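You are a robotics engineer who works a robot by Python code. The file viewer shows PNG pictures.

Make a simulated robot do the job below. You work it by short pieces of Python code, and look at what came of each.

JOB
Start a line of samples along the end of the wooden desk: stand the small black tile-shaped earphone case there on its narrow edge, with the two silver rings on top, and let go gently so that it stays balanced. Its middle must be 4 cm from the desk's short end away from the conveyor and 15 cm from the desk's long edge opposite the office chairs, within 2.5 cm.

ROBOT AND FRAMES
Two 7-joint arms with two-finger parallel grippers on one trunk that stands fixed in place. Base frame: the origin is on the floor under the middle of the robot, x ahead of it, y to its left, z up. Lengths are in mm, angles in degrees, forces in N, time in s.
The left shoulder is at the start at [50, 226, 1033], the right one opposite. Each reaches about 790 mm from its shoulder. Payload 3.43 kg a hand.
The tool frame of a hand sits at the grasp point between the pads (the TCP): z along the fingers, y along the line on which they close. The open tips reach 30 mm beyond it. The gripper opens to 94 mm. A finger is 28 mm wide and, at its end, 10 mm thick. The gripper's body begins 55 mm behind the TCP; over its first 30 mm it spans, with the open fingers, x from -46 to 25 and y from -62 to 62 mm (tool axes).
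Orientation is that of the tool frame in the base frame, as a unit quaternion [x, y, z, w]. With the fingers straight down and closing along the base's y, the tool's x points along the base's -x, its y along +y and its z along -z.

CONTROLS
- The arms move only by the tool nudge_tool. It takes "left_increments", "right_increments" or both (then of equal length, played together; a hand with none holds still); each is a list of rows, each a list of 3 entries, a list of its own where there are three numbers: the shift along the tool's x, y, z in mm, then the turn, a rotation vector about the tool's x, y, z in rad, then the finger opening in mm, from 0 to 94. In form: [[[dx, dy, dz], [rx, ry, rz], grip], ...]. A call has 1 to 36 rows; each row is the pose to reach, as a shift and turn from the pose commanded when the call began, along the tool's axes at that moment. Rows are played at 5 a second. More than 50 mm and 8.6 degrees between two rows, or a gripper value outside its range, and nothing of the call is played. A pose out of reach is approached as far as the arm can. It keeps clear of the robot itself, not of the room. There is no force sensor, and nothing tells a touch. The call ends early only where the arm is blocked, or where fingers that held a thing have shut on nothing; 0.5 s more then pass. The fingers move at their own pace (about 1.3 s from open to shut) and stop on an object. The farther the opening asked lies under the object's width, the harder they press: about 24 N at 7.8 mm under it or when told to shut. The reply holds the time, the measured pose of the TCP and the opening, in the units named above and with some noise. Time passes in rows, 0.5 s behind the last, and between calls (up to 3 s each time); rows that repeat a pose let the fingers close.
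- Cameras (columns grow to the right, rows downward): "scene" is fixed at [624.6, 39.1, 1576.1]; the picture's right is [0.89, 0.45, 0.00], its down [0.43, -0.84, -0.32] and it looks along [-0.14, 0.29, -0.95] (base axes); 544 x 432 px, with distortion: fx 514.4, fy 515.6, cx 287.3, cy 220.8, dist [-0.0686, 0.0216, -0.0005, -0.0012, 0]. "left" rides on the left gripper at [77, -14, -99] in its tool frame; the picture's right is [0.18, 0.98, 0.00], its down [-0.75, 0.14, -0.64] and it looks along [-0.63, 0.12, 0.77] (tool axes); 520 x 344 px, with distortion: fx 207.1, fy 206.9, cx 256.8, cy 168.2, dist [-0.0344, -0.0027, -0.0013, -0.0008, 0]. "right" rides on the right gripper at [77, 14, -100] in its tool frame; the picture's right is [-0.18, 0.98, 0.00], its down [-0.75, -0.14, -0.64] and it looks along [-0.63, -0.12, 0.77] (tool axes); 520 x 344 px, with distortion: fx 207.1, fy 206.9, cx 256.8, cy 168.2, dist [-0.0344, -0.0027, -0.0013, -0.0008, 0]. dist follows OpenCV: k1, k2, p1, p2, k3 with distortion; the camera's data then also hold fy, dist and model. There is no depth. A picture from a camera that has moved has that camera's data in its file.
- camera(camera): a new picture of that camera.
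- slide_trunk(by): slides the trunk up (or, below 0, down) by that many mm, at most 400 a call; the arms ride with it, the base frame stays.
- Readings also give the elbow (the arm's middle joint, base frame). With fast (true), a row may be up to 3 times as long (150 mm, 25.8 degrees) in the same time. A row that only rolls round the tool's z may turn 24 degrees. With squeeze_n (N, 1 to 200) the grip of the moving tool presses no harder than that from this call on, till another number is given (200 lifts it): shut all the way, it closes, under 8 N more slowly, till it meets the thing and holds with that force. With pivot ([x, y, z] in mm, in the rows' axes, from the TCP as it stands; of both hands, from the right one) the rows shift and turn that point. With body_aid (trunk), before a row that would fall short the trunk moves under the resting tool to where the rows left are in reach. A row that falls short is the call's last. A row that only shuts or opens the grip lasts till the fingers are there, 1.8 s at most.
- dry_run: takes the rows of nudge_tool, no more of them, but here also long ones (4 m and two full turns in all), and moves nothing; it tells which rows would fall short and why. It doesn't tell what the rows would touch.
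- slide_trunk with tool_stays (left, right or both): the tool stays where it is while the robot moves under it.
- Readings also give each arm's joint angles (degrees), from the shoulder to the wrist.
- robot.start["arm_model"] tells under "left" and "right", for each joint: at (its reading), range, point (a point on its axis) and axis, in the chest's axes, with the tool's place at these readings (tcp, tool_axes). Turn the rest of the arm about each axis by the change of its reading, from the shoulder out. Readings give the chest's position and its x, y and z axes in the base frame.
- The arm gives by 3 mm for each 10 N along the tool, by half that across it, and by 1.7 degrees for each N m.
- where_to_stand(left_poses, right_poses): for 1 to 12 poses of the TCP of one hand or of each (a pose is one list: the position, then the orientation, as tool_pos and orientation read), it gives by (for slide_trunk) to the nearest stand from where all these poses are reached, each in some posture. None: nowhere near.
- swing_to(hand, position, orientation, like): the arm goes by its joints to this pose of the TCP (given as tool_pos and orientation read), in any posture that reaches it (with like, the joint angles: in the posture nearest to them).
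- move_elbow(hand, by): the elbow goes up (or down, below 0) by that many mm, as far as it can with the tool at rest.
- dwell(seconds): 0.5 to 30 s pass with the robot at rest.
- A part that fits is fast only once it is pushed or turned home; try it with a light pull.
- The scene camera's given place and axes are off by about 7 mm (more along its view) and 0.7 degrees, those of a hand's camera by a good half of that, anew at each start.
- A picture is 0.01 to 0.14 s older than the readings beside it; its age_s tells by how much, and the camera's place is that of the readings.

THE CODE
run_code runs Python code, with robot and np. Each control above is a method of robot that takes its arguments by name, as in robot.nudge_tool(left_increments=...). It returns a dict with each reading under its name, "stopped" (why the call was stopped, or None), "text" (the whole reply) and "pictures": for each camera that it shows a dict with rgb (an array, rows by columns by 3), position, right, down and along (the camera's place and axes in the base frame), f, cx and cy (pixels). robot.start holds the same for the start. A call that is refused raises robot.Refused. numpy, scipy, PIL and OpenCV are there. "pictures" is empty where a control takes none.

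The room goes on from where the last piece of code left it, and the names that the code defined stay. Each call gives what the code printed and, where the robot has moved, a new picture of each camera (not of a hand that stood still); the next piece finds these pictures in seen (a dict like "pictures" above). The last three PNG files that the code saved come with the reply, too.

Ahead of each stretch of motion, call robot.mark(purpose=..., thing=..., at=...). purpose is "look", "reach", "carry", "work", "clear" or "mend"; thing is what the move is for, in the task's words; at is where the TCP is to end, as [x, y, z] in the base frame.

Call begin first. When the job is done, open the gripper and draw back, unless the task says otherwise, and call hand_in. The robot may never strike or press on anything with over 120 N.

Request:
begin()

```text
The code runs in /workdir/runs/start0.
clock: 0.0
left_tool_pos: [294.4, 320.2, 971.1]
left_orientation: [0.0, 1.0, 0.001, 0.0]
left_opening: 93.9
left_joint angles: [75.8, 79.1, -45.1, 129.6, 108.8, -115.2, 53.6]
left_elbow: [122.5, 520.9, 1029.5]
right_tool_pos: [471.7, -17.9, 962.1]
right_orientation: [0.001, 1.0, 0.0, 0.0]
right_opening: 94.1
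right_joint angles: [98.2, 12.9, -79.2, 79.3, -84.2, 103.8, -112.0]
right_elbow: [348.7, -271.9, 1079.2]
trunk travel left (down, up): [-61.0, 206.0]
chest position: [0.6, -0.1, 1033.5]
chest axes: [[1.0, -0.0002, 0.0], [0.0002, 1.0, 0.0], [0.0, 0.0, 1.0]]
at 0 s; pictures: scene, right, left
```

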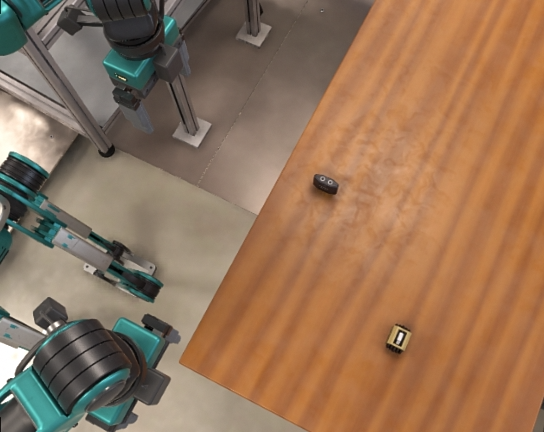

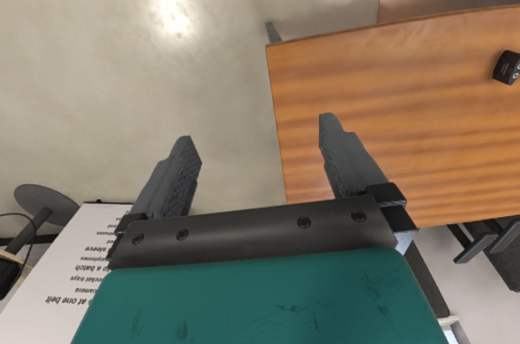

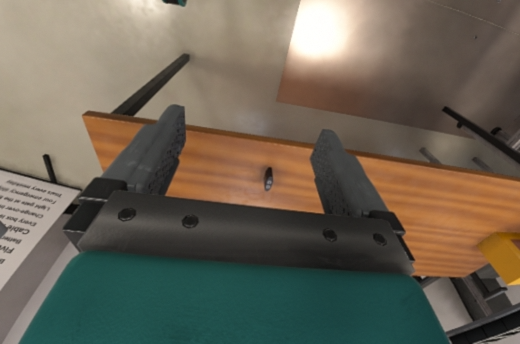

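```python
from PIL import Image
import cv2
P=robot.start["pictures"]
for k,v in P.items():
    print(k,{a:(np.round(b,4).tolist() if not isinstance(b,str) else b) for a,b in v.items() if a!='rgb'})
    im=Image.fromarray(v['rgb']); im.resize((im.width*3,im.height*3),Image.LANCZOS).save(f'{k}0.png')
print({k:v for k,v in robot.start.items() if k!='pictures'})
```

```text
scene {'position': [624.6, 39.1, 1576.1], 'right': [0.8919, 0.4523, 0.0], 'down': [0.4284, -0.8448, -0.3206], 'along': [-0.145, 0.286, -0.9472], 'f': 514.4, 'cx': 287.3, 'cy': 220.8, 'fy': 515.6, 'dist': [-0.0686, 0.0216, -0.0005, -0.0012, 0.0], 'model': 'radial', 'age_s': 0.064}
right {'position': [395.7, -1.5, 1062.7], 'right': [0.1858, 0.9825, -0.0002], 'down': [0.753, -0.1423, 0.6424], 'along': [0.6312, -0.1195, -0.7663], 'f': 207.1, 'cx': 256.8, 'cy': 168.2, 'fy': 206.9, 'dist': [-0.0344, -0.0027, -0.0013, -0.0008, 0.0], 'model': 'radial', 'age_s': 0.02}
left {'position': [218.1, 305.5, 1072.3], 'right': [-0.1839, 0.9829, 0.0013], 'down': [0.7539, 0.1403, 0.6419], 'along': [0.6308, 0.119, -0.7668], 'f': 207.1, 'cx': 256.8, 'cy': 168.2, 'fy': 206.9, 'dist': [-0.0344, -0.0027, -0.0013, -0.0008, 0.0], 'model': 'radial', 'age_s': 0.046}
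{'stopped': None, 'text': 'clock: 0.0\nleft_tool_pos: [294.4, 320.2, 971.1]\nleft_orientation: [0.0, 1.0, 0.001, 0.0]\nleft_opening: 93.9\nleft_joint angles: [75.8, 79.1, -45.1, 129.6, 108.8, -115.2, 53.6]\nleft_elbow: [122.5, 520.9, 1029.5]\nright_tool_pos: [471.7, -17.9, 962.1]\nright_orientation: [0.001, 1.0, 0.0, 0.0]\nright_opening: 94.1\nright_joint angles: [98.2, 12.9, -79.2, 79.3, -84.2, 103.8, -112.0]\nright_elbow: [348.7, -271.9, 1079.2]\ntrunk travel left (down, up): [-61.0, 206.0]\nchest position: [0.6, -0.1, 1033.5]\nchest axes: [[1.0, -0.0002, 0.0], [0.0002, 1.0, 0.0], [0.0, 0.0, 1.0]]', 'clock': 0.0, 'left_tool_pos': [294.4, 320.2, 971.1], 'left_orientation': [0.0, 1.0, 0.001, 0.0], 'left_opening': 93.9, 'left_joint angles': [75.8, 79.1, -45.1, 129.6, 108.8, -115.2, 53.6], 'left_elbow': [122.5, 520.9, 1029.5], 'right_tool_pos': [471.7, -17.9, 962.1], 'right_orientation': [0.001, 1.0, 0.0, 0.0], 'right_opening': 94.1, 'right_joint angles': [98.2, 12.9, -79.2, 79.3, -84.2, 103.8, -112.0], 'right_elbow': [348.7, -271.9, 1079.2], 'trunk travel left (down, up)': [-61.0, 206.0], 'chest position': [0.6, -0.1, 1033.5], 'chest axes': [[1.0, -0.0002, 0.0], [0.0002, 1.0, 0.0], [0.0, 0.0, 1.0]], 'arm_model': {'left': {'at': [75.75, 79.11, -45.08, 129.57, 108.76, -115.17, 53.61], 'range': [[-66.0, 170.0], [-23.0, 147.0], [-147.0, 147.0], [2.0, 144.0], [-164.0, 164.0], [-115.0, 115.0], [-172.0, 172.0]], 'point': [[50.0, 161.2, 0.0], [50.0, 225.6, 0.0], [66.7, 315.1, -4.2], [122.6, 521.3, -3.9], [186.7, 466.2, 42.0], [294.0, 320.5, 127.0], [294.0, 320.5, 72.0]], 'axis': [[0.0, -1.0, 0.0], [0.2461, 0.0, 0.9692], [-0.1831, -0.982, 0.0465], [0.4978, -0.1334, -0.857], [-0.5369, 0.7286, -0.4252], [-0.805, -0.5932, 0.0], [0.0, 0.0, 1.0]], 'slides': [False, False, False, False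, False, False, False], 'tcp': [294.0, 320.5, -63.0], 'tool_axes': [[-1.0, 0.0, 0.0], [0.0, 1.0, 0.0], [0.0, 0.0, -1.0]]}, 'right': {'at': [98.24, 12.87, -79.24, 79.35, -84.24, 103.8, -111.97], 'range': [[-66.0, 170.0], [-23.0, 147.0], [-147.0, 147.0], [2.0, 144.0], [-164.0, 164.0], [-115.0, 115.0], [-172.0, 172.0]], 'point': [[50.0, -161.2, 0.0], [50.0, -225.6, 0.0], [137.9, -245.9, 12.7], [346.9, -274.1, 46.8], [399.5, -197.4, 71.1], [472.5, -17.5, 118.7], [472.4, -17.5, 63.7]], 'axis': [[0.0, -1.0, 0.0], [0.1433, 0.0, -0.9897], [0.9648, -0.2228, 0.1397], [-0.1819, -0.182, 0.9663], [0.3649, 0.9, 0.2382], [-0.9267, 0.3757, 0.0002], [-0.0003, -0.0002, -1.0]], 'slides': [False, False, False, False, False, False, False], 'tcp': [472.4, -17.5, -71.3], 'tool_axes': [[-1.0, 0.0017, 0.0003], [0.0017, 1.0, -0.0002], [-0.0003, -0.0002, -1.0]]}}}
at 0 s; pictures: scene0.png, right0.png, left0.png
```

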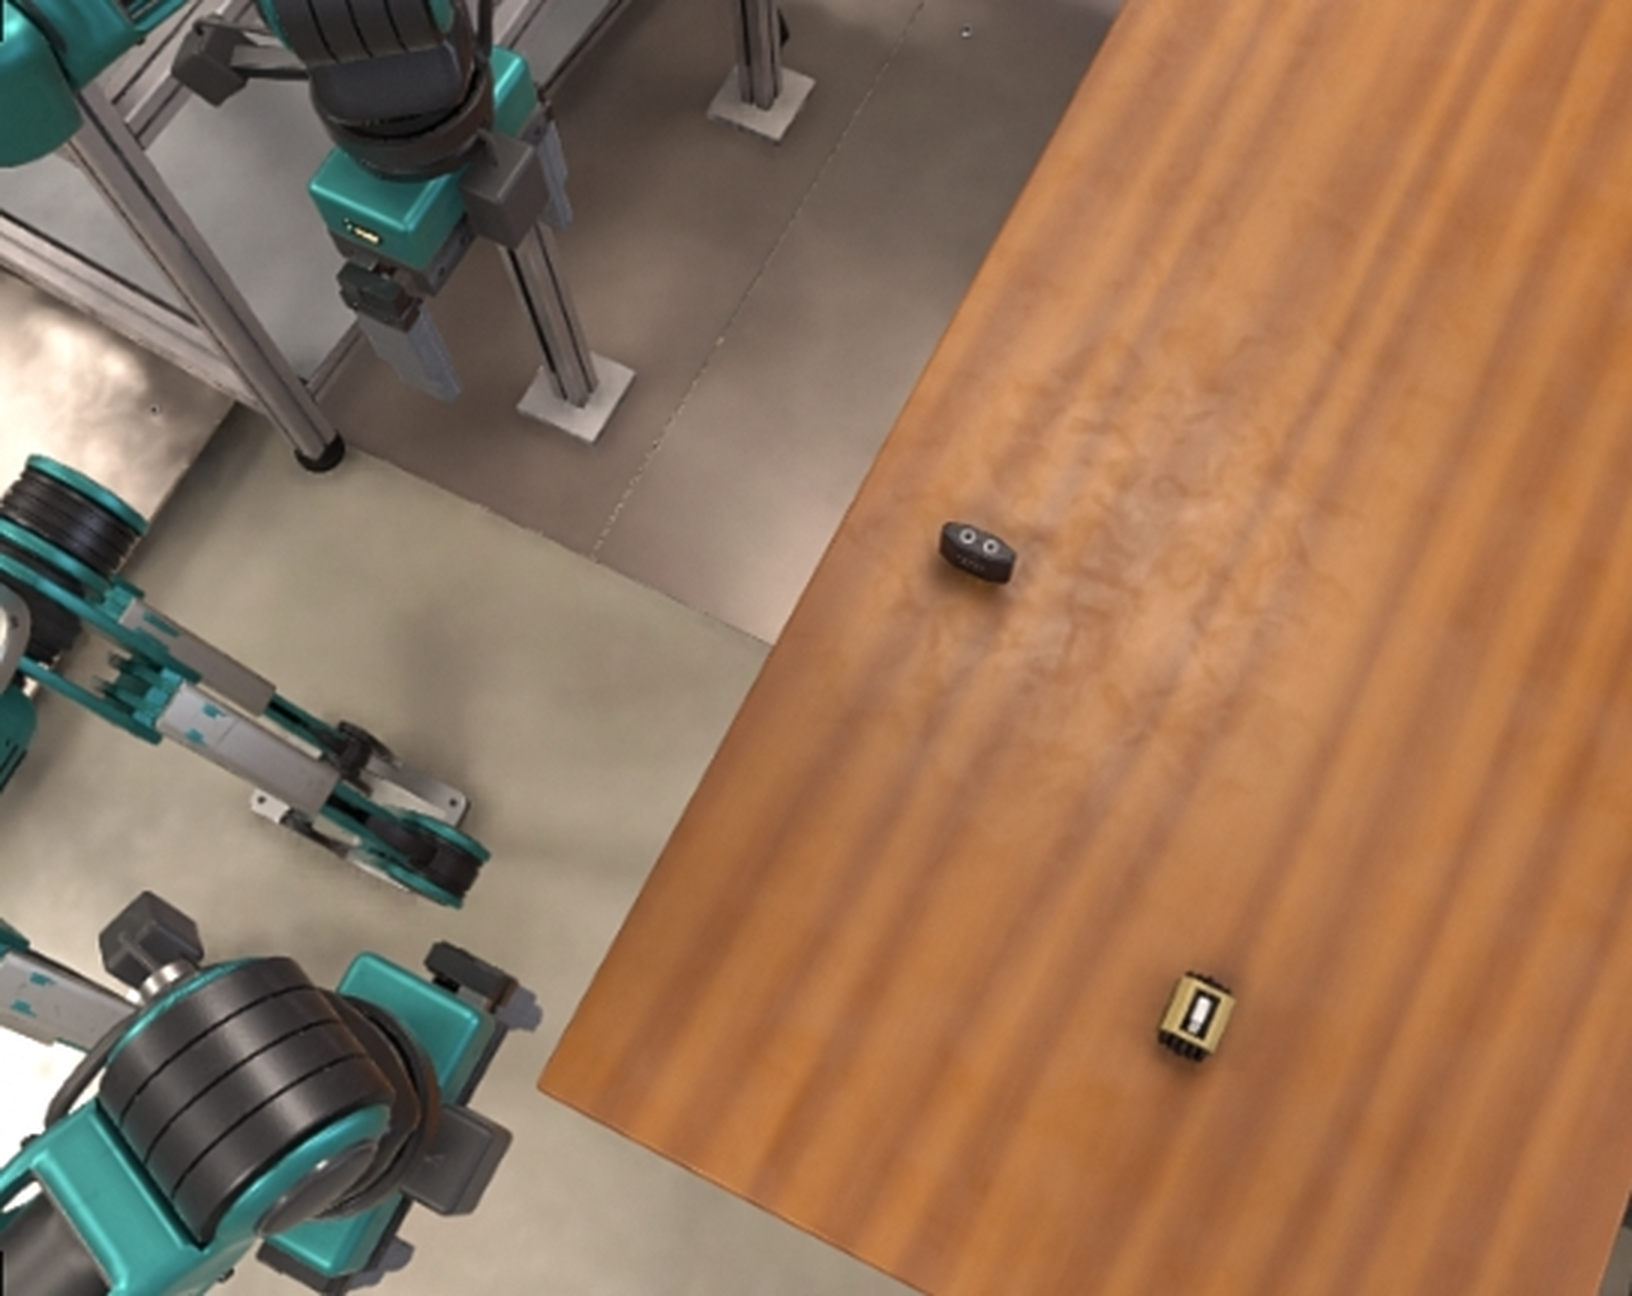

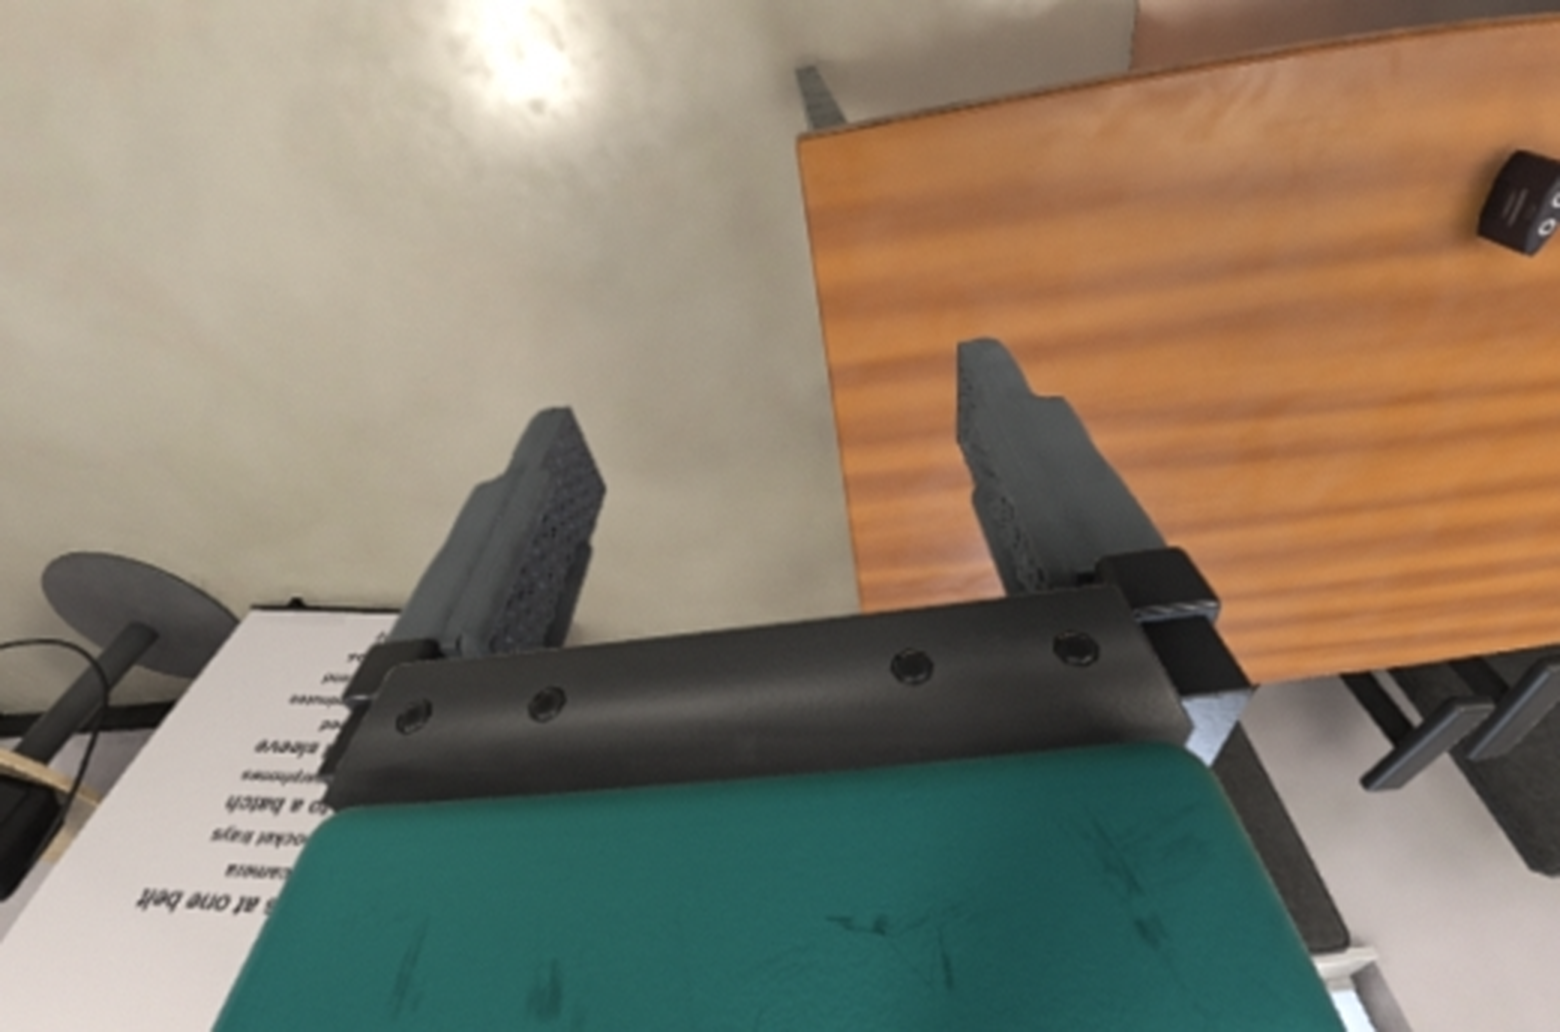

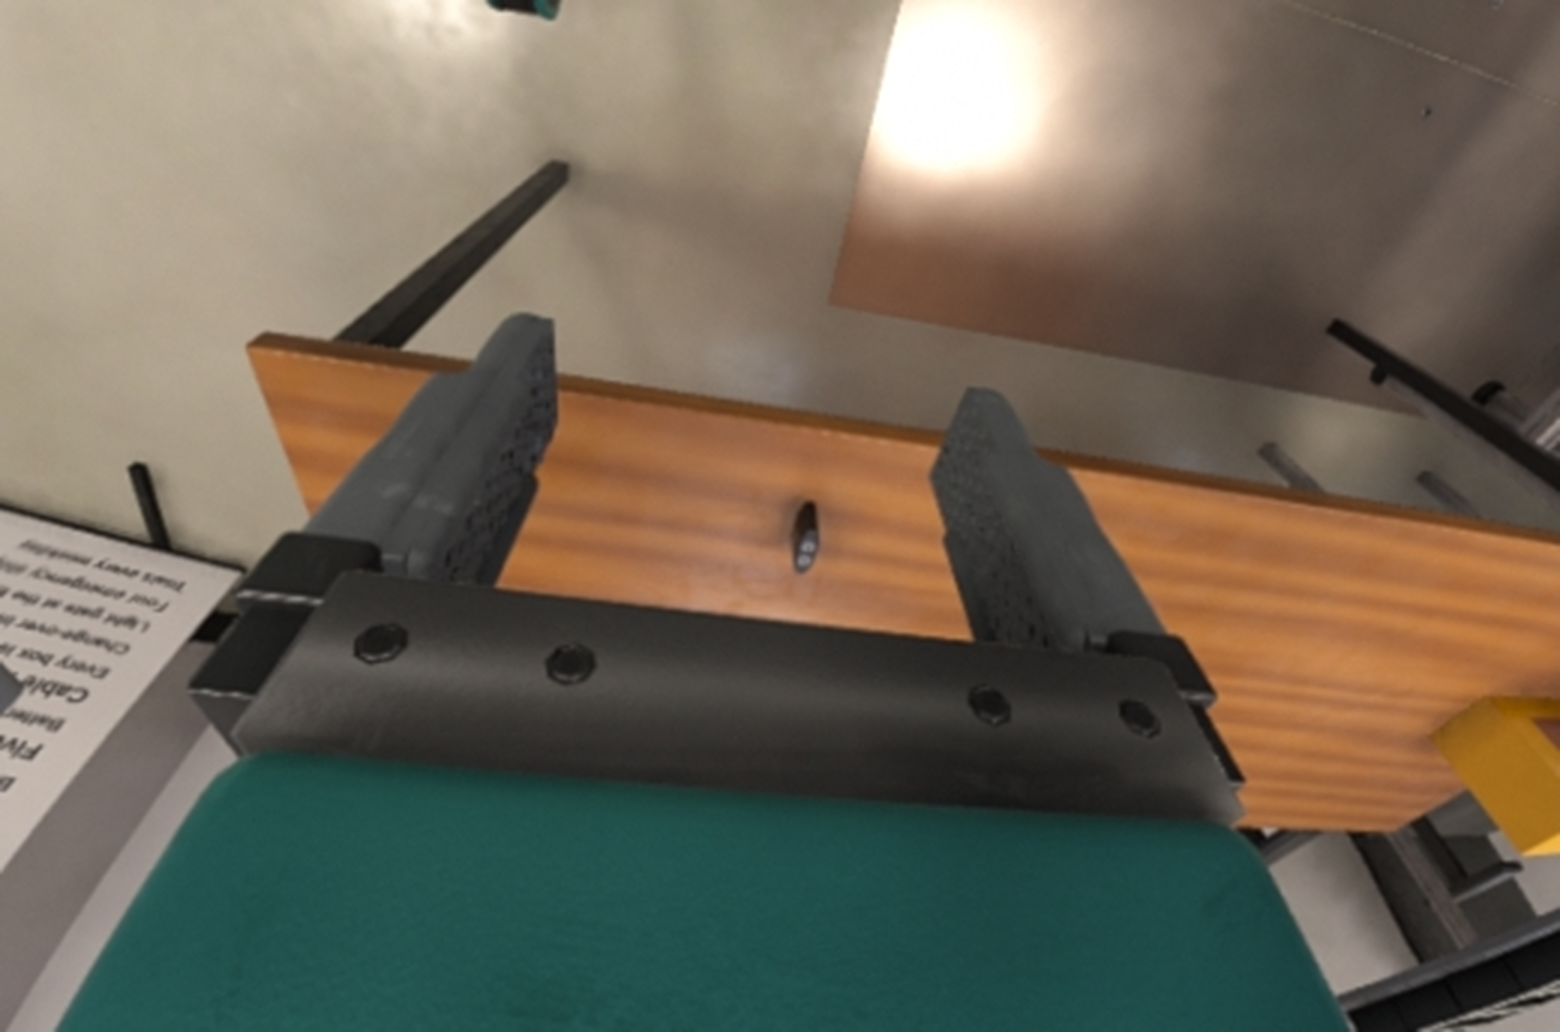

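```python
def Kof(c): return np.array([[c['f'],0,c['cx']],[0,c['fy'],c['cy']],[0,0,1.]])
def Rof(c): return np.array([c['right'],c['down'],c['along']],float)
def ray(c,u,v):
    p=cv2.undistortPointsIter(np.array([[[u,v]]],float),Kof(c),np.array(c['dist'],float),None,None,(3,100,1e-9))[0,0]
    d=Rof(c).T@np.array([p[0],p[1],1.]); return np.array(c['position'],float),d/np.linalg.norm(d)
def proj(c,X):
    X=np.atleast_2d(np.array(X,float)); Y=(X-np.array(c['position']))@Rof(c).T
    return cv2.projectPoints(Y,np.zeros(3),np.zeros(3),Kof(c),np.array(c['dist'],float))[0][:,0]
def onz(c,u,v,z):
    o,d=ray(c,u,v); return o+d*(z-o[2])/d[2]
def tri(obs):
    A=np.zeros((3,3));b=np.zeros(3);rs=[]
    for c,u,v in obs:
        o,d=ray(c,u,v);M=np.eye(3)-np.outer(d,d);A+=M;b+=M@o;rs.append((o,M))
    X=np.linalg.solve(A,b);return X,[round(float(np.linalg.norm(M@(X-o))),1) for o,M in rs]
def s3(u,v): return ((u+.5)/3-.5,(v+.5)/3-.5)
S,R0,L0=P['scene'],P['right'],P['left']
print('corner',tri([(S,*s3(538,1087)),(R0,*s3(798,143)),(L0,*s3(247,347))]))
print('corner',tri([(R0,*s3(798,143)),(L0,*s3(247,347))]))
print('ring far',tri([(S,*s3(991,546)),(R0,*s3(1546,228)),(L0,*s3(805,558))]))
print('ring near',tri([(S,*s3(967,537)),(R0,*s3(1559,200)),(L0,*s3(809,546))]))
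def crop(c,u,v,r,s,name):
    im=Image.fromarray(c['rgb']).crop((u-r,v-r,u+r,v+r)).resize((2*r*s,2*r*s),Image.BICUBIC); im.save(name)
crop(S,326,184,25,16,'a.png');crop(R0,495,68,25,16,'b.png');crop(L0,268,179,25,16,'c.png')
```

```text
corner (array([449.68687342,   3.00656203, 709.6703933 ]), [5.5, 6.4, 3.1])
corner (array([ 4.55667273e+02, -1.21884115e-01,  7.00243887e+02]), [1.9, 1.9])
ring far (array([539.79089063, 388.11530034, 740.98959047]), [8.8, 11.7, 4.1])
ring near (array([525.14943901, 387.19087511, 742.07373761]), [9.0, 11.6, 4.4])
at 0 s; pictures: a.png, b.png, c.png
```

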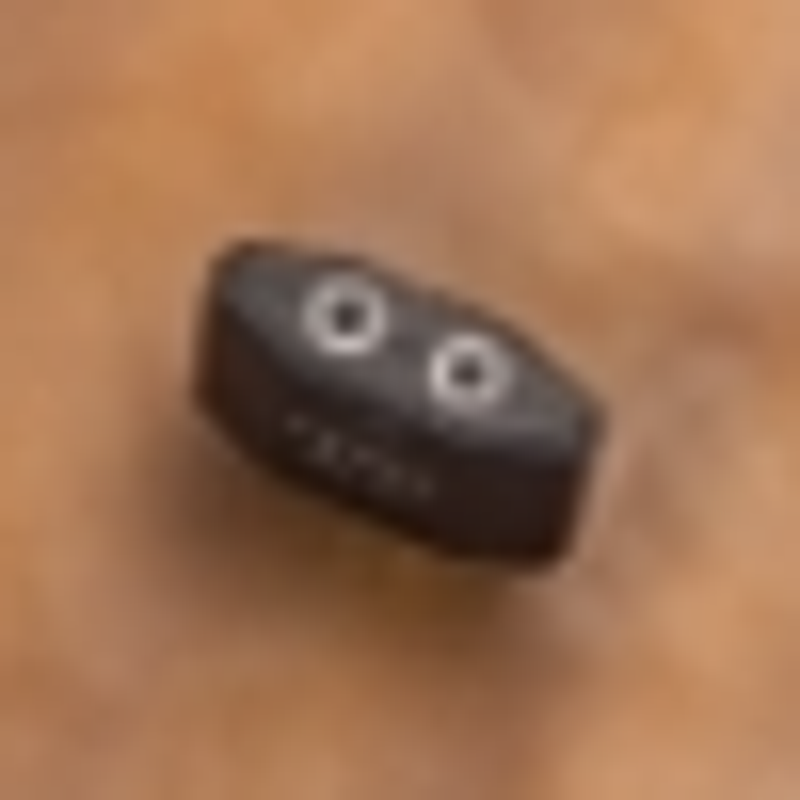

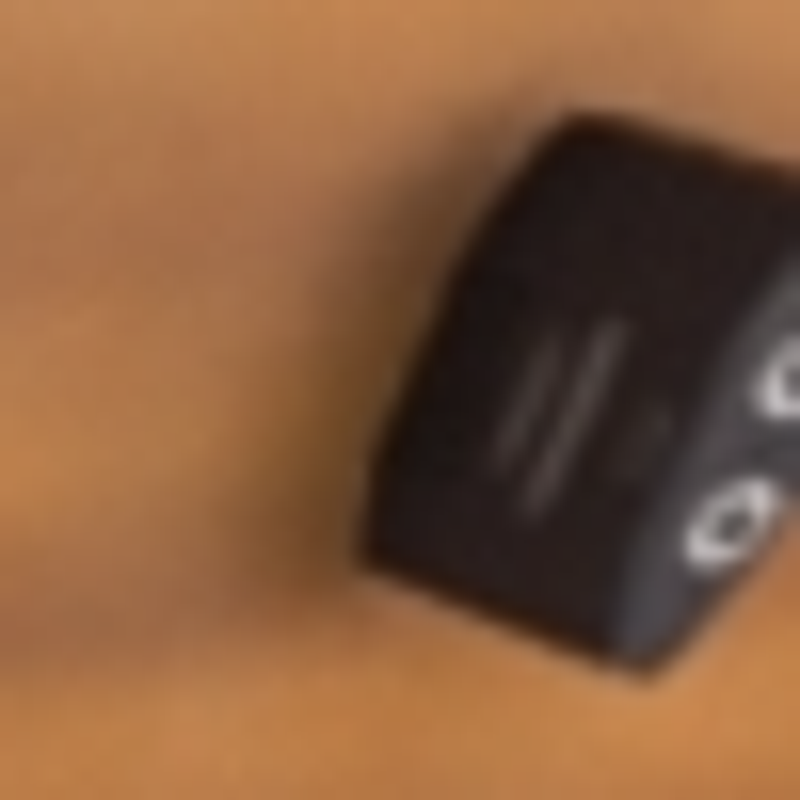

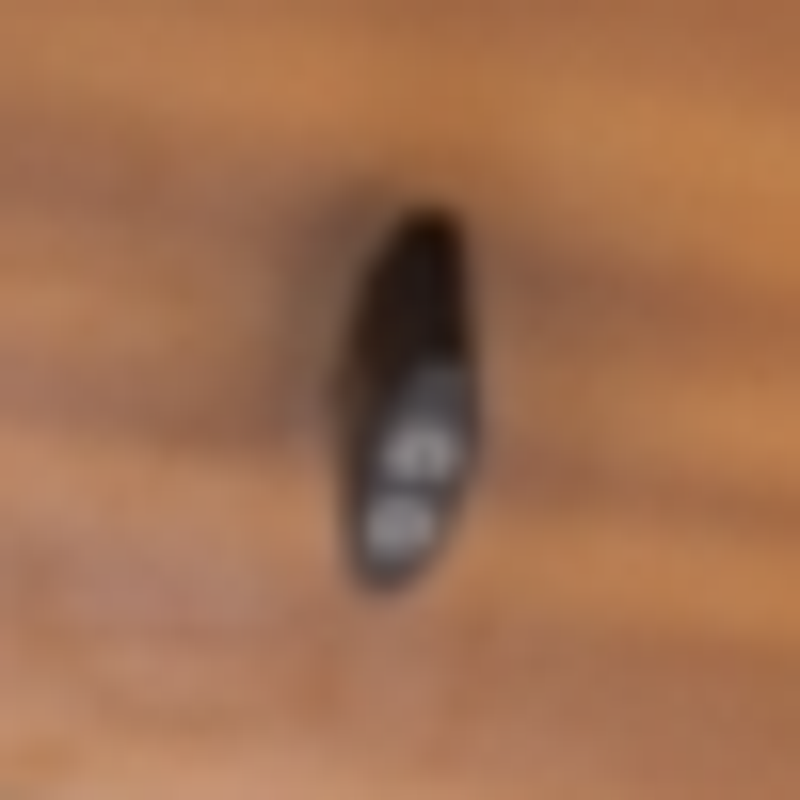

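```python
from scipy.ndimage import map_coordinates, gaussian_filter1d
from scipy.spatial.transform import Rotation as Rot, Slerp
def edgepts(c,a,b,n=15,w=5,feat='sat'):
    im=c['rgb'].astype(float)
    F=(im[...,0]-im[...,2]) if feat=='sat' else im.mean(2)
    a=np.array(a,float);b=np.array(b,float);t=(b-a)/np.linalg.norm(b-a);nn=np.array([-t[1],t[0]])
    out=[]
    s=np.arange(-w,w+.01,.1)
    for f in np.linspace(0,1,n):
        p=a+f*(b-a);pr=0
        for k in (-2,-1,0,1,2):
            q=p+k*t+s[:,None]*nn;pr=pr+map_coordinates(F,[q[:,1],q[:,0]],order=1,mode='nearest')
        g=np.abs(gaussian_filter1d(pr,6,order=1));out.append(p+s[np.argmax(g)]*nn)
    return np.array(out)
eS_long=edgepts(S,s3(550,1065),s3(1118,12),25)
eS_short=edgepts(S,s3(560,1099),s3(915,1287),15)
eR_short=edgepts(R0,s3(800,165),s3(859,595),15)
for nm,c,e in (('S long',S,eS_long),('S short',S,eS_short),('R short',R0,eR_short)):
    X=np.array([onz(c,*p,703) for p in e]);print(nm,np.round(X[::3,:2],1).tolist())
print('far edge',onz(S,*s3(1630,1190),703),onz(S,*s3(1597,1293),703),onz(R0,*s3(1260,686),703),onz(R0,*s3(1555,647),703))
print('R long',[np.round(onz(R0,*s3(*p),703),1) for p in [(798,143),(1130,77),(1555,20)]])
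print('L long',[np.round(onz(L0,*s3(*p),703),1) for p in [(247,347),(560,390),(935,447),(1555,540)]])
def cr(u0,v0,r,s): return lambda x,y:(u0-r+(x+.5)/s-.5,v0-r+(y+.5)/s-.5)
fa=cr(326,184,25,16);fc=cr(268,179,25,16)
for z in (741,748):
    print(z,[np.round(onz(S,*fa(*p),z),1) for p in [(345,316),(468,373),(222,258),(598,432)]])
    print(z,[np.round(onz(L0,*fc(*p),z),1) for p in [(422,455),(400,525),(445,365),(375,590)]])
print('other',onz(S,*s3(1198,1015),730))
def ori(tilt,yaw=0):
    return Rot.from_euler('z',yaw,degrees=True)*Rot.from_euler('y',-tilt,degrees=True)*Rot.from_quat([0,1,0,0])
for t in (0,15,25,35):
    q=ori(t,-2).as_quat().tolist()
    print(t,ori(t).as_matrix()[:,2].round(2),robot.where_to_stand(left_poses=[[532,388,740]+q,[532,388,800]+q,[602,42,740]+q,[602,42,800]+q])['text'])
```

```text
S long [[440.7, 16.0], [440.1, 97.3], [439.0, 182.5], [438.2, 272.1], [437.3, 366.9], [436.1, 467.7], [435.1, 575.6], [434.0, 691.7], [432.9, 817.4]]
S short [[456.7, 1.5], [504.4, 2.0], [551.3, 2.3], [597.6, 2.8], [643.3, 3.3]]
R short [[467.2, -0.6], [515.4, -0.8], [572.9, -1.0], [643.3, -1.5], [731.8, -2.0]]
far edge [1003.44546999  221.84093993  703.        ] [1004.40098648  163.34628264  703.        ] [1027.98007057  396.37323892  703.        ] [1033.9378619   707.25059355  703.        ]
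R long [array([456.9,   0.8, 703. ]), array([456.4, 165.4, 703. ]), array([458.2, 380.2, 703. ])]
L long [array([452.1,   1.5, 703. ]), array([448.2, 204.4, 703. ]), array([446.2, 468.6, 703. ]), array([ 435.5, 1055.2,  703. ])]
741 [array([515.8, 389.5, 741. ]), array([530.8, 389.5, 741. ]), array([500.7, 389.6, 741. ]), array([546.6, 389.7, 741. ])]
741 [array([524.8, 390.5, 741. ]), array([538.7, 390.5, 741. ]), array([507.9, 389.9, 741. ]), array([552.2, 389.8, 741. ])]
748 [array([516.7, 386.6, 748. ]), array([531.6, 386.6, 748. ]), array([501.7, 386.7, 748. ]), array([547.2, 386.7, 748. ])]
748 [array([518.3, 388.7, 748. ]), array([531.9, 388.7, 748. ]), array([501.7, 388.1, 748. ]), array([545.1, 388.1, 748. ])]
other [747.58765765 197.84881868 730.        ]
0 [ 0.  0. -1.] by: None
15 [ 0.26  0.   -0.97] by: 0.0
25 [ 0.42  0.   -0.91] by: 100.0
35 [ 0.57  0.   -0.82] by: 100.0
at 0 s; pictures: scene
```

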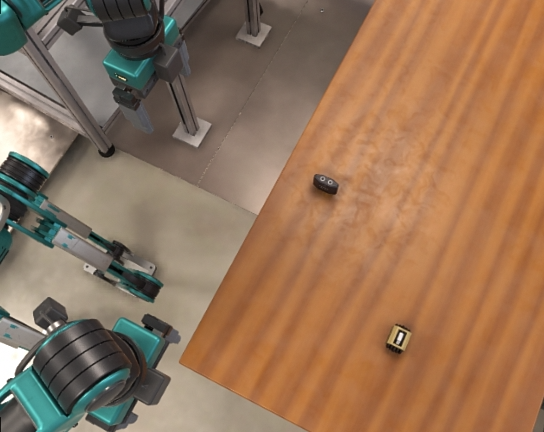

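```python
from scipy.optimize import least_squares
fb=cr(495,68,25,16)
def adj(c,e):
    R=Rof(c); U,_,Vt=np.linalg.svd(R); R=U@Vt
    R2=Rot.from_rotvec(np.radians(e[3:6])).as_matrix()@R
    d=dict(c); d['position']=np.array(c['position'])+R.T@e[:3]; d['right'],d['down'],d['along']=R2; return d
# observations: (camera id, cam, kind, pixel)
OBS=[('S',S,'corner',s3(538,1087)),('R',R0,'corner',s3(798,143)),('L',L0,'corner',s3(247,347)),
 ('S',S,'r0',fa(345,316)),('S',S,'r1',fa(468,373)),('L',L0,'r0',fc(422,455)),('L',L0,'r1',fc(400,525)),('R',R0,'r1',fb(733,523))]
OBS+=[('S',S,'long',p) for p in eS_long[::4]]+[('S',S,'short',p) for p in eS_short[::4]]+[('R',R0,'short',p) for p in eR_short[::4]]
OBS+=[('R',R0,'long',s3(*p)) for p in [(1130,77),(1555,20)]]+[('L',L0,'long',s3(*p)) for p in [(560,390),(935,447),(1555,540)]]
OBS+=[('S',S,'far',s3(1630,1190)),('S',S,'far',s3(1597,1293)),('R',R0,'far',s3(1260,686)),('R',R0,'far',s3(1555,647)),('L',L0,'far',s3(1245,827)),('L',L0,'far',s3(1385,831))]
def BA(OBS):
    def res(x):
        cx,cy,dz,yaw,W,ox,oy,oz,oyaw,sep=x[:10];E={'S':x[10:16],'R':x[16:22],'L':x[22:28]}
        ex=np.array([np.cos(np.radians(yaw)),np.sin(np.radians(yaw)),0]);ey=np.array([-ex[1],ex[0],0]);C=np.array([cx,cy,dz])
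        a=np.array([np.cos(np.radians(oyaw)),np.sin(np.radians(oyaw)),0]);O=np.array([ox,oy,oz])
        pts={'corner':C,'r0':O-a*sep/2,'r1':O+a*sep/2};ln={'long':(C,ey),'short':(C,ex),'far':(C+W*ex,ey)}
        r=[]
        for k,c,kind,p in OBS:
            cc=adj(c,E[k])
            if kind in pts: r+=list((proj(cc,pts[kind])[0]-p)/.5)
            else:
                o,d=ray(cc,*p);n=np.cross(ln[kind][0]-o,ln[kind][1]);n/=np.linalg.norm(n);r.append(n@d*c['f']/.6)
        r+=list(E['S']/[4,4,7,.45,.45,.45])+list(E['R']/[2.3,2.3,3.5,.27,.27,.27])+list(E['L']/[2.3,2.3,3.5,.27,.27,.27])
        return np.array(r)
    s=least_squares(res,np.r_[450,0,705,0,560,525,388,745,0,15,np.zeros(18)])
    sd=np.sqrt(np.diag(np.linalg.inv(s.jac.T@s.jac)))
    print('x',s.x[:10].round(1),'\nsd',sd[:10].round(1),'\nE',s.x[10:].reshape(3,6).round(2),'chi2',round(2*s.cost,1),len(s.fun)-28)
    return s
sol=BA(OBS);print(sol.fun.round(1))

def rows_from(p0,r0,poses):
    return [[r0.inv().apply(np.array(p)-p0).round(3).tolist(),(r0.inv()*r).as_rotvec().round(6).tolist(),float(g)] for p,r,g in poses]
pL=np.array(robot.start['left_tool_pos']);rL=Rot.from_quat(robot.start['left_orientation'])
pR=np.array(robot.start['right_tool_pos']);rR=Rot.from_quat(robot.start['right_orientation'])
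for t in (12,18):
    o=ori(t);z=o.as_matrix()[:,2]
    G=np.array([522,388,748.]);T=np.array([597,41,748.])
    way=[G-70*z,G,G+[0,0,50],T+[0,0,50],T,T-90*z]
    print(robot.dry_run(left_increments=rows_from(pL,rL,[(p,o,60) for p in way]),right_increments=rows_from(pR,rR,[([430,-190,962],rR,94)]*len(way)))['text'])
```

```text
x [ 4.521e+02  5.000e-01  7.007e+02  3.000e-01  5.686e+02  5.358e+02
  3.896e+02  7.379e+02 -7.000e-01  1.490e+01] 
sd [2.6 2.3 4.9 0.2 5.8 3.1 3.1 4.4 3.9 1. ] 
E [[ 2.53  0.75 -2.53  0.35 -0.51 -0.13]
 [-0.   -1.3  -3.21 -0.32 -0.22  0.45]
 [-0.61  0.41  2.01  0.05  0.12 -0.33]] chi2 22.7 32
[-1.9  0.6 -1.4 -0.1  0.1 -0.3  0.2  0.1 -0.   0.2  0.1 -0.5 -0.2  0.1
  0.3  0.  -0.6 -0.4 -0.2 -0.2 -0.1  0.   0.2  0.3  0.6  0.6  0.5  0.3
  0.3  0.5  0.7 -0.7  0.2 -0.7  0.2 -1.  -0.3  0.   0.1  0.9  0.1  0.
  0.6  0.2 -0.4  0.8 -1.1 -0.3 -0.  -0.6 -0.9 -1.2 -0.8  1.7 -0.3  0.2
  0.6  0.2  0.4 -1.2]
every row is in reach
every row is in reach
at 0 s; pictures: scene
```

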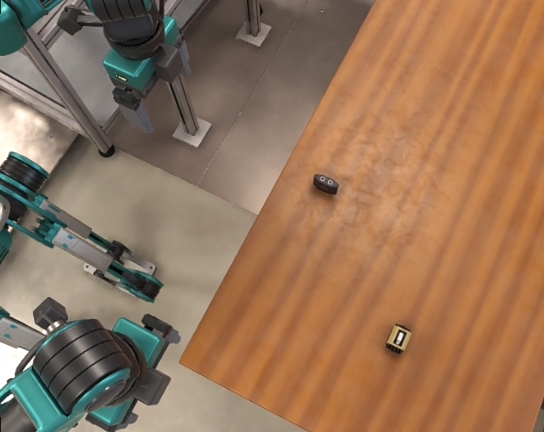

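```python
def mj(t): return 10*t**3-15*t**4+6*t**5
def line(p0,r0,g0,p1,r1,g1,n):
    sl=Slerp([0,1],Rot.concatenate([r0,r1]));p0=np.array(p0,float);p1=np.array(p1,float)
    return [(p0+(p1-p0)*s,sl(min(1,s)),g0+(g1-g0)*s) for s in mj(np.arange(1,n+1)/n)]
oG=ori(15);zG=oG.as_matrix()[:,2]
pre=np.array([532,390,742.])-65*zG
pR1=np.array([440,-190,962.])
lrows=rows_from(pL,rL,line(pL,rL,94,pre,oG,56,13));rrows=rows_from(pR,rR,line(pR,rR,94,pR1,rR,94,13))
d=robot.dry_run(left_increments=lrows,right_increments=rrows)['text'];print(d)
if d.startswith('every row'):
    robot.mark(purpose='reach',thing='small black earphone case',at=pre.round(1).tolist())
    r1=robot.nudge_tool(left_increments=lrows,right_increments=rrows);print(r1['text'],pre,oG.as_quat())
```

```text
every row is in reach
clock: 3.1
left_tool_pos: [515.1, 389.8, 805.1]
left_orientation: [0.001, 0.991, -0.001, 0.13]
left_opening: 55.9
left_joint angles: [59.3, 62.5, -56.4, 90.3, 70.6, -81.9, 23.0]
left_elbow: [191.3, 488.4, 965.3]
right_tool_pos: [440.8, -189.2, 962.2]
right_orientation: [0.001, 1.0, 0.0, 0.0]
right_opening: 94.1
right_joint angles: [102.8, 44.2, -84.6, 101.0, -78.0, 102.2, -121.3]
right_elbow: [278.8, -421.4, 1084.2]
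left joints allow a turn about the tool's z of: [190.0, -150.0]
right joints allow a turn about the tool's z of: [300.0, -50.0]
trunk travel left (down, up): [-61.0, 206.0]
chest position: [0.6, -0.1, 1033.5]
chest axes: [[1.0, 0.0, 0.0], [0.0, 1.0, 0.0], [0.0, 0.0, 1.0]] [515.17676207 390.         804.78517871] [0.         0.99144486 0.         0.13052619]
at 3 s; pictures: scene, right, left
```

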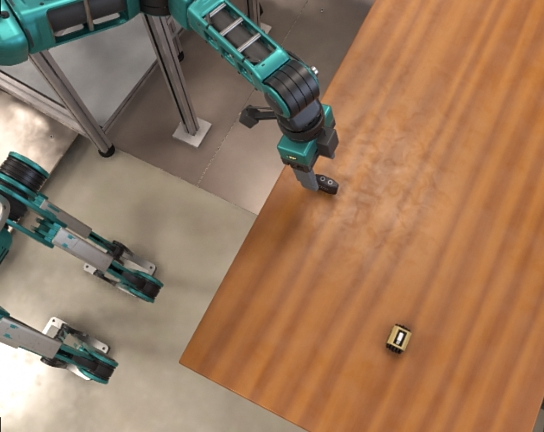

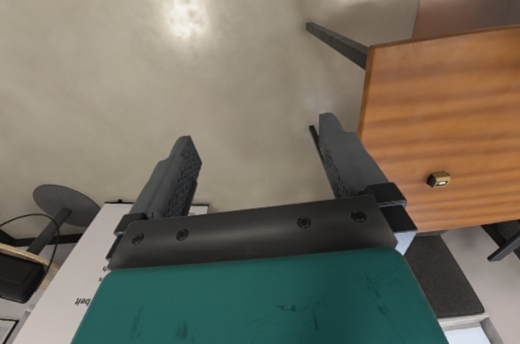

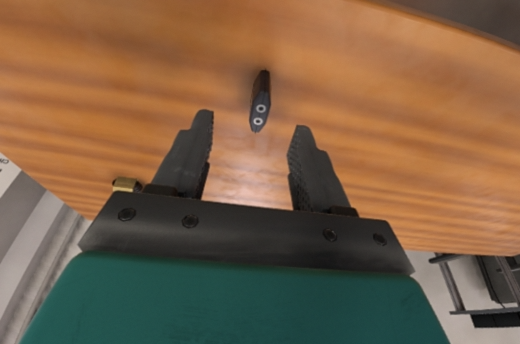

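```python
S1,R1,L1=seen['scene'],seen['right'],seen['left']
crop(L1,260,102,40,12,'a.png');crop(R1,400,110,90,6,'b.png');crop(S1,315,175,35,14,'c.png')
print(proj(L1,[[528.3,389.6,738],[543.3,389.6,738],[513,389.6,700.7]]))
```

```text
[[257.18376286 109.6655256 ]
 [254.28986631 122.61802484]
 [262.11522437  69.7016285 ]]
at 3 s; pictures: a.png, b.png, c.png
```

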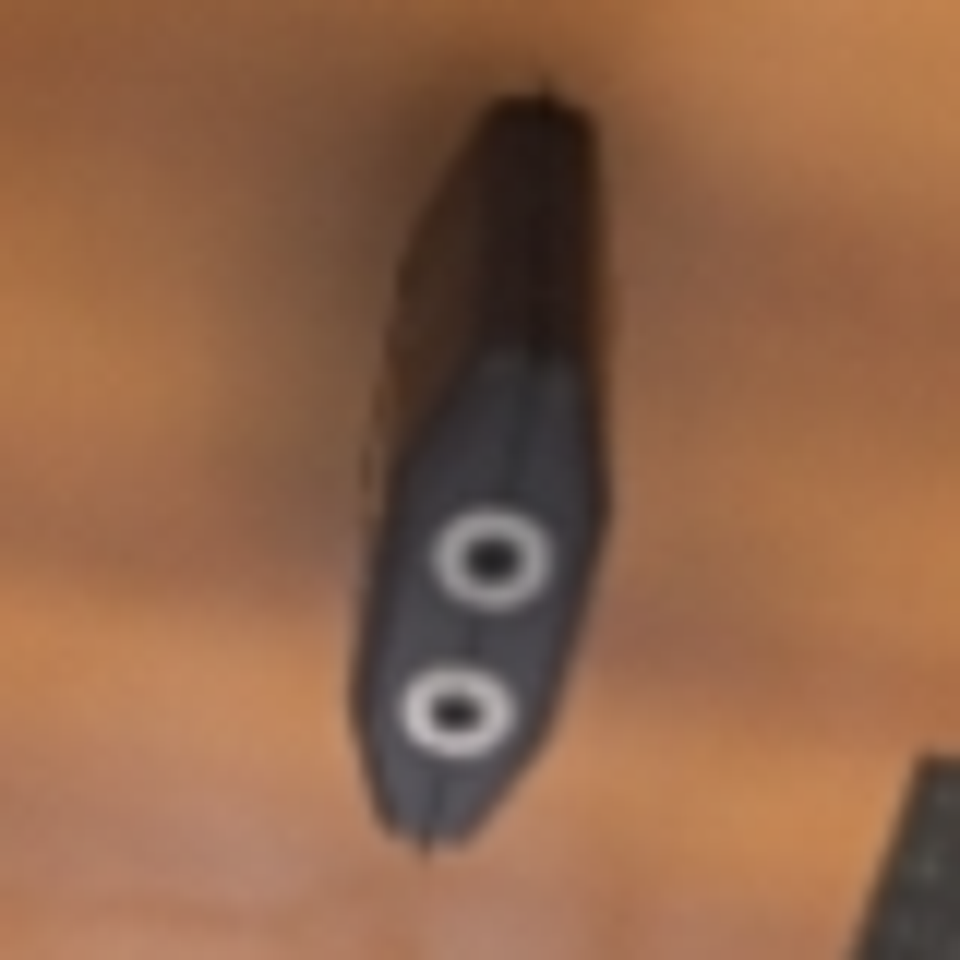

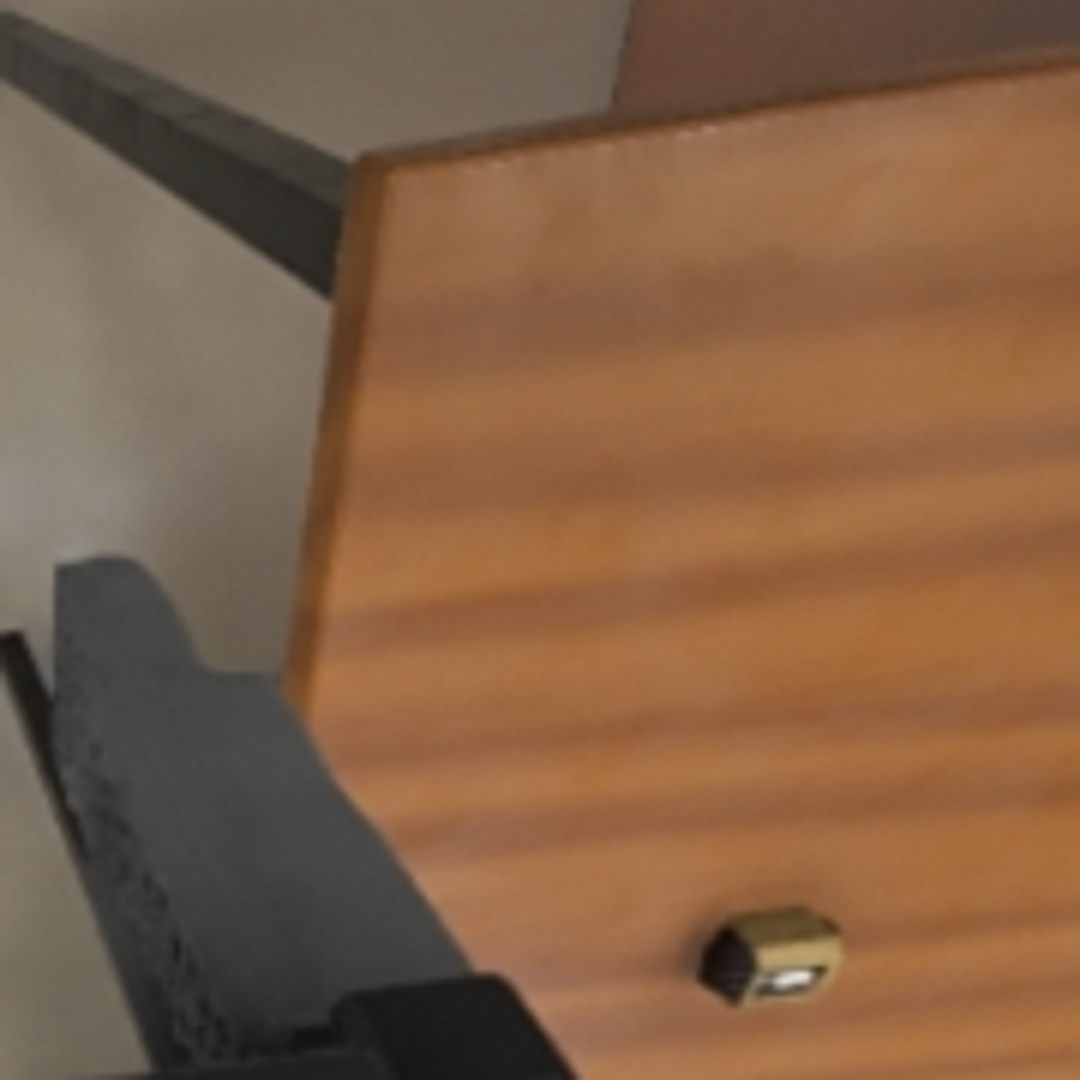

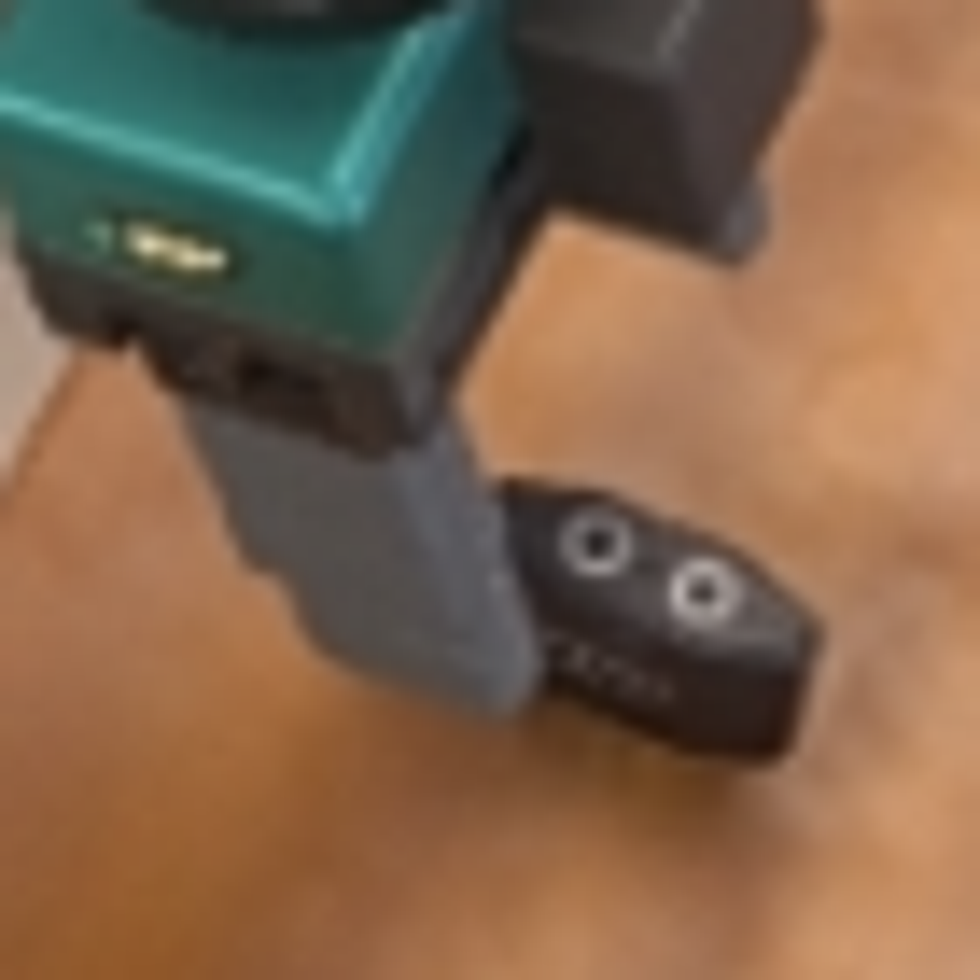

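```python
np.set_printoptions(suppress=True)
f1=cr(260,102,40,12);f2=cr(400,110,90,6)
OBS2=OBS+[('L',L1,'r0',f1(492,558)),('L',L1,'r1',f1(457,712)),('R',R1,'corner',f2(390,175)),('R',R1,'short',f2(313,700)),('R',R1,'long',f2(1070,68))]
sol=BA(OBS2);x=sol.x
La=adj(L1,x[22:28])
for c in (L1,La):
    print([np.round(onz(c,*f1(*p),x[7])[:2],1).tolist() for p in [(492,558),(457,712),(533,355),(427,848),(395,480),(610,505),(352,705),(550,745)]])
    print('bottom',onz(c,*f1(545,98),x[2]).round(1))
p1=np.array(r1['left_tool_pos']);q1=Rot.from_quat(r1['left_orientation'])
im=Image.fromarray(L1['rgb']).crop((170,60,350,220)).resize((1260,1120),Image.BICUBIC)
from PIL import ImageDraw
dr=ImageDraw.Draw(im)
for c,col in ((L1,'red'),(La,'lime')):
  for sy in (-1,1):
    pts=proj(c,p1+q1.apply([[14,sy*28,-20],[14,sy*28,30],[-14,sy*28,30],[-14,sy*28,-20]]))
    dr.line([tuple((p-[170,60]+.5)*7) for p in pts],fill=col)
im.save('a.png')
```

```text
x [453.6  -0.5 693.9   0.2 576.4 538.7 393.3 731.8   0.1  15.1] 
sd [2.3 1.9 2.6 0.2 3.  2.6 2.  2.6 2.1 0.7] 
E [[ 3.16  0.8  -7.19  0.4  -0.68 -0.15]
 [-0.21 -1.4  -1.92 -0.3  -0.11  0.45]
 [-0.25 -0.06  2.6  -0.11 -0.13 -0.41]] chi2 26.6 40
[[530.8, 392.8], [546.1, 392.9], [513.5, 392.3], [561.2, 393.1], [525.6, 384.7], [524.4, 400.2], [547.1, 384.7], [547.8, 400.7]]
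bottom [516.2 392.7 693.9]
[[531.2, 393.3], [546.1, 393.4], [514.1, 392.9], [561.1, 393.6], [525.9, 385.4], [524.9, 400.7], [547.2, 385.3], [547.9, 401.2]]
bottom [516.9 393.6 693.9]
at 3 s; pictures: a.png
```

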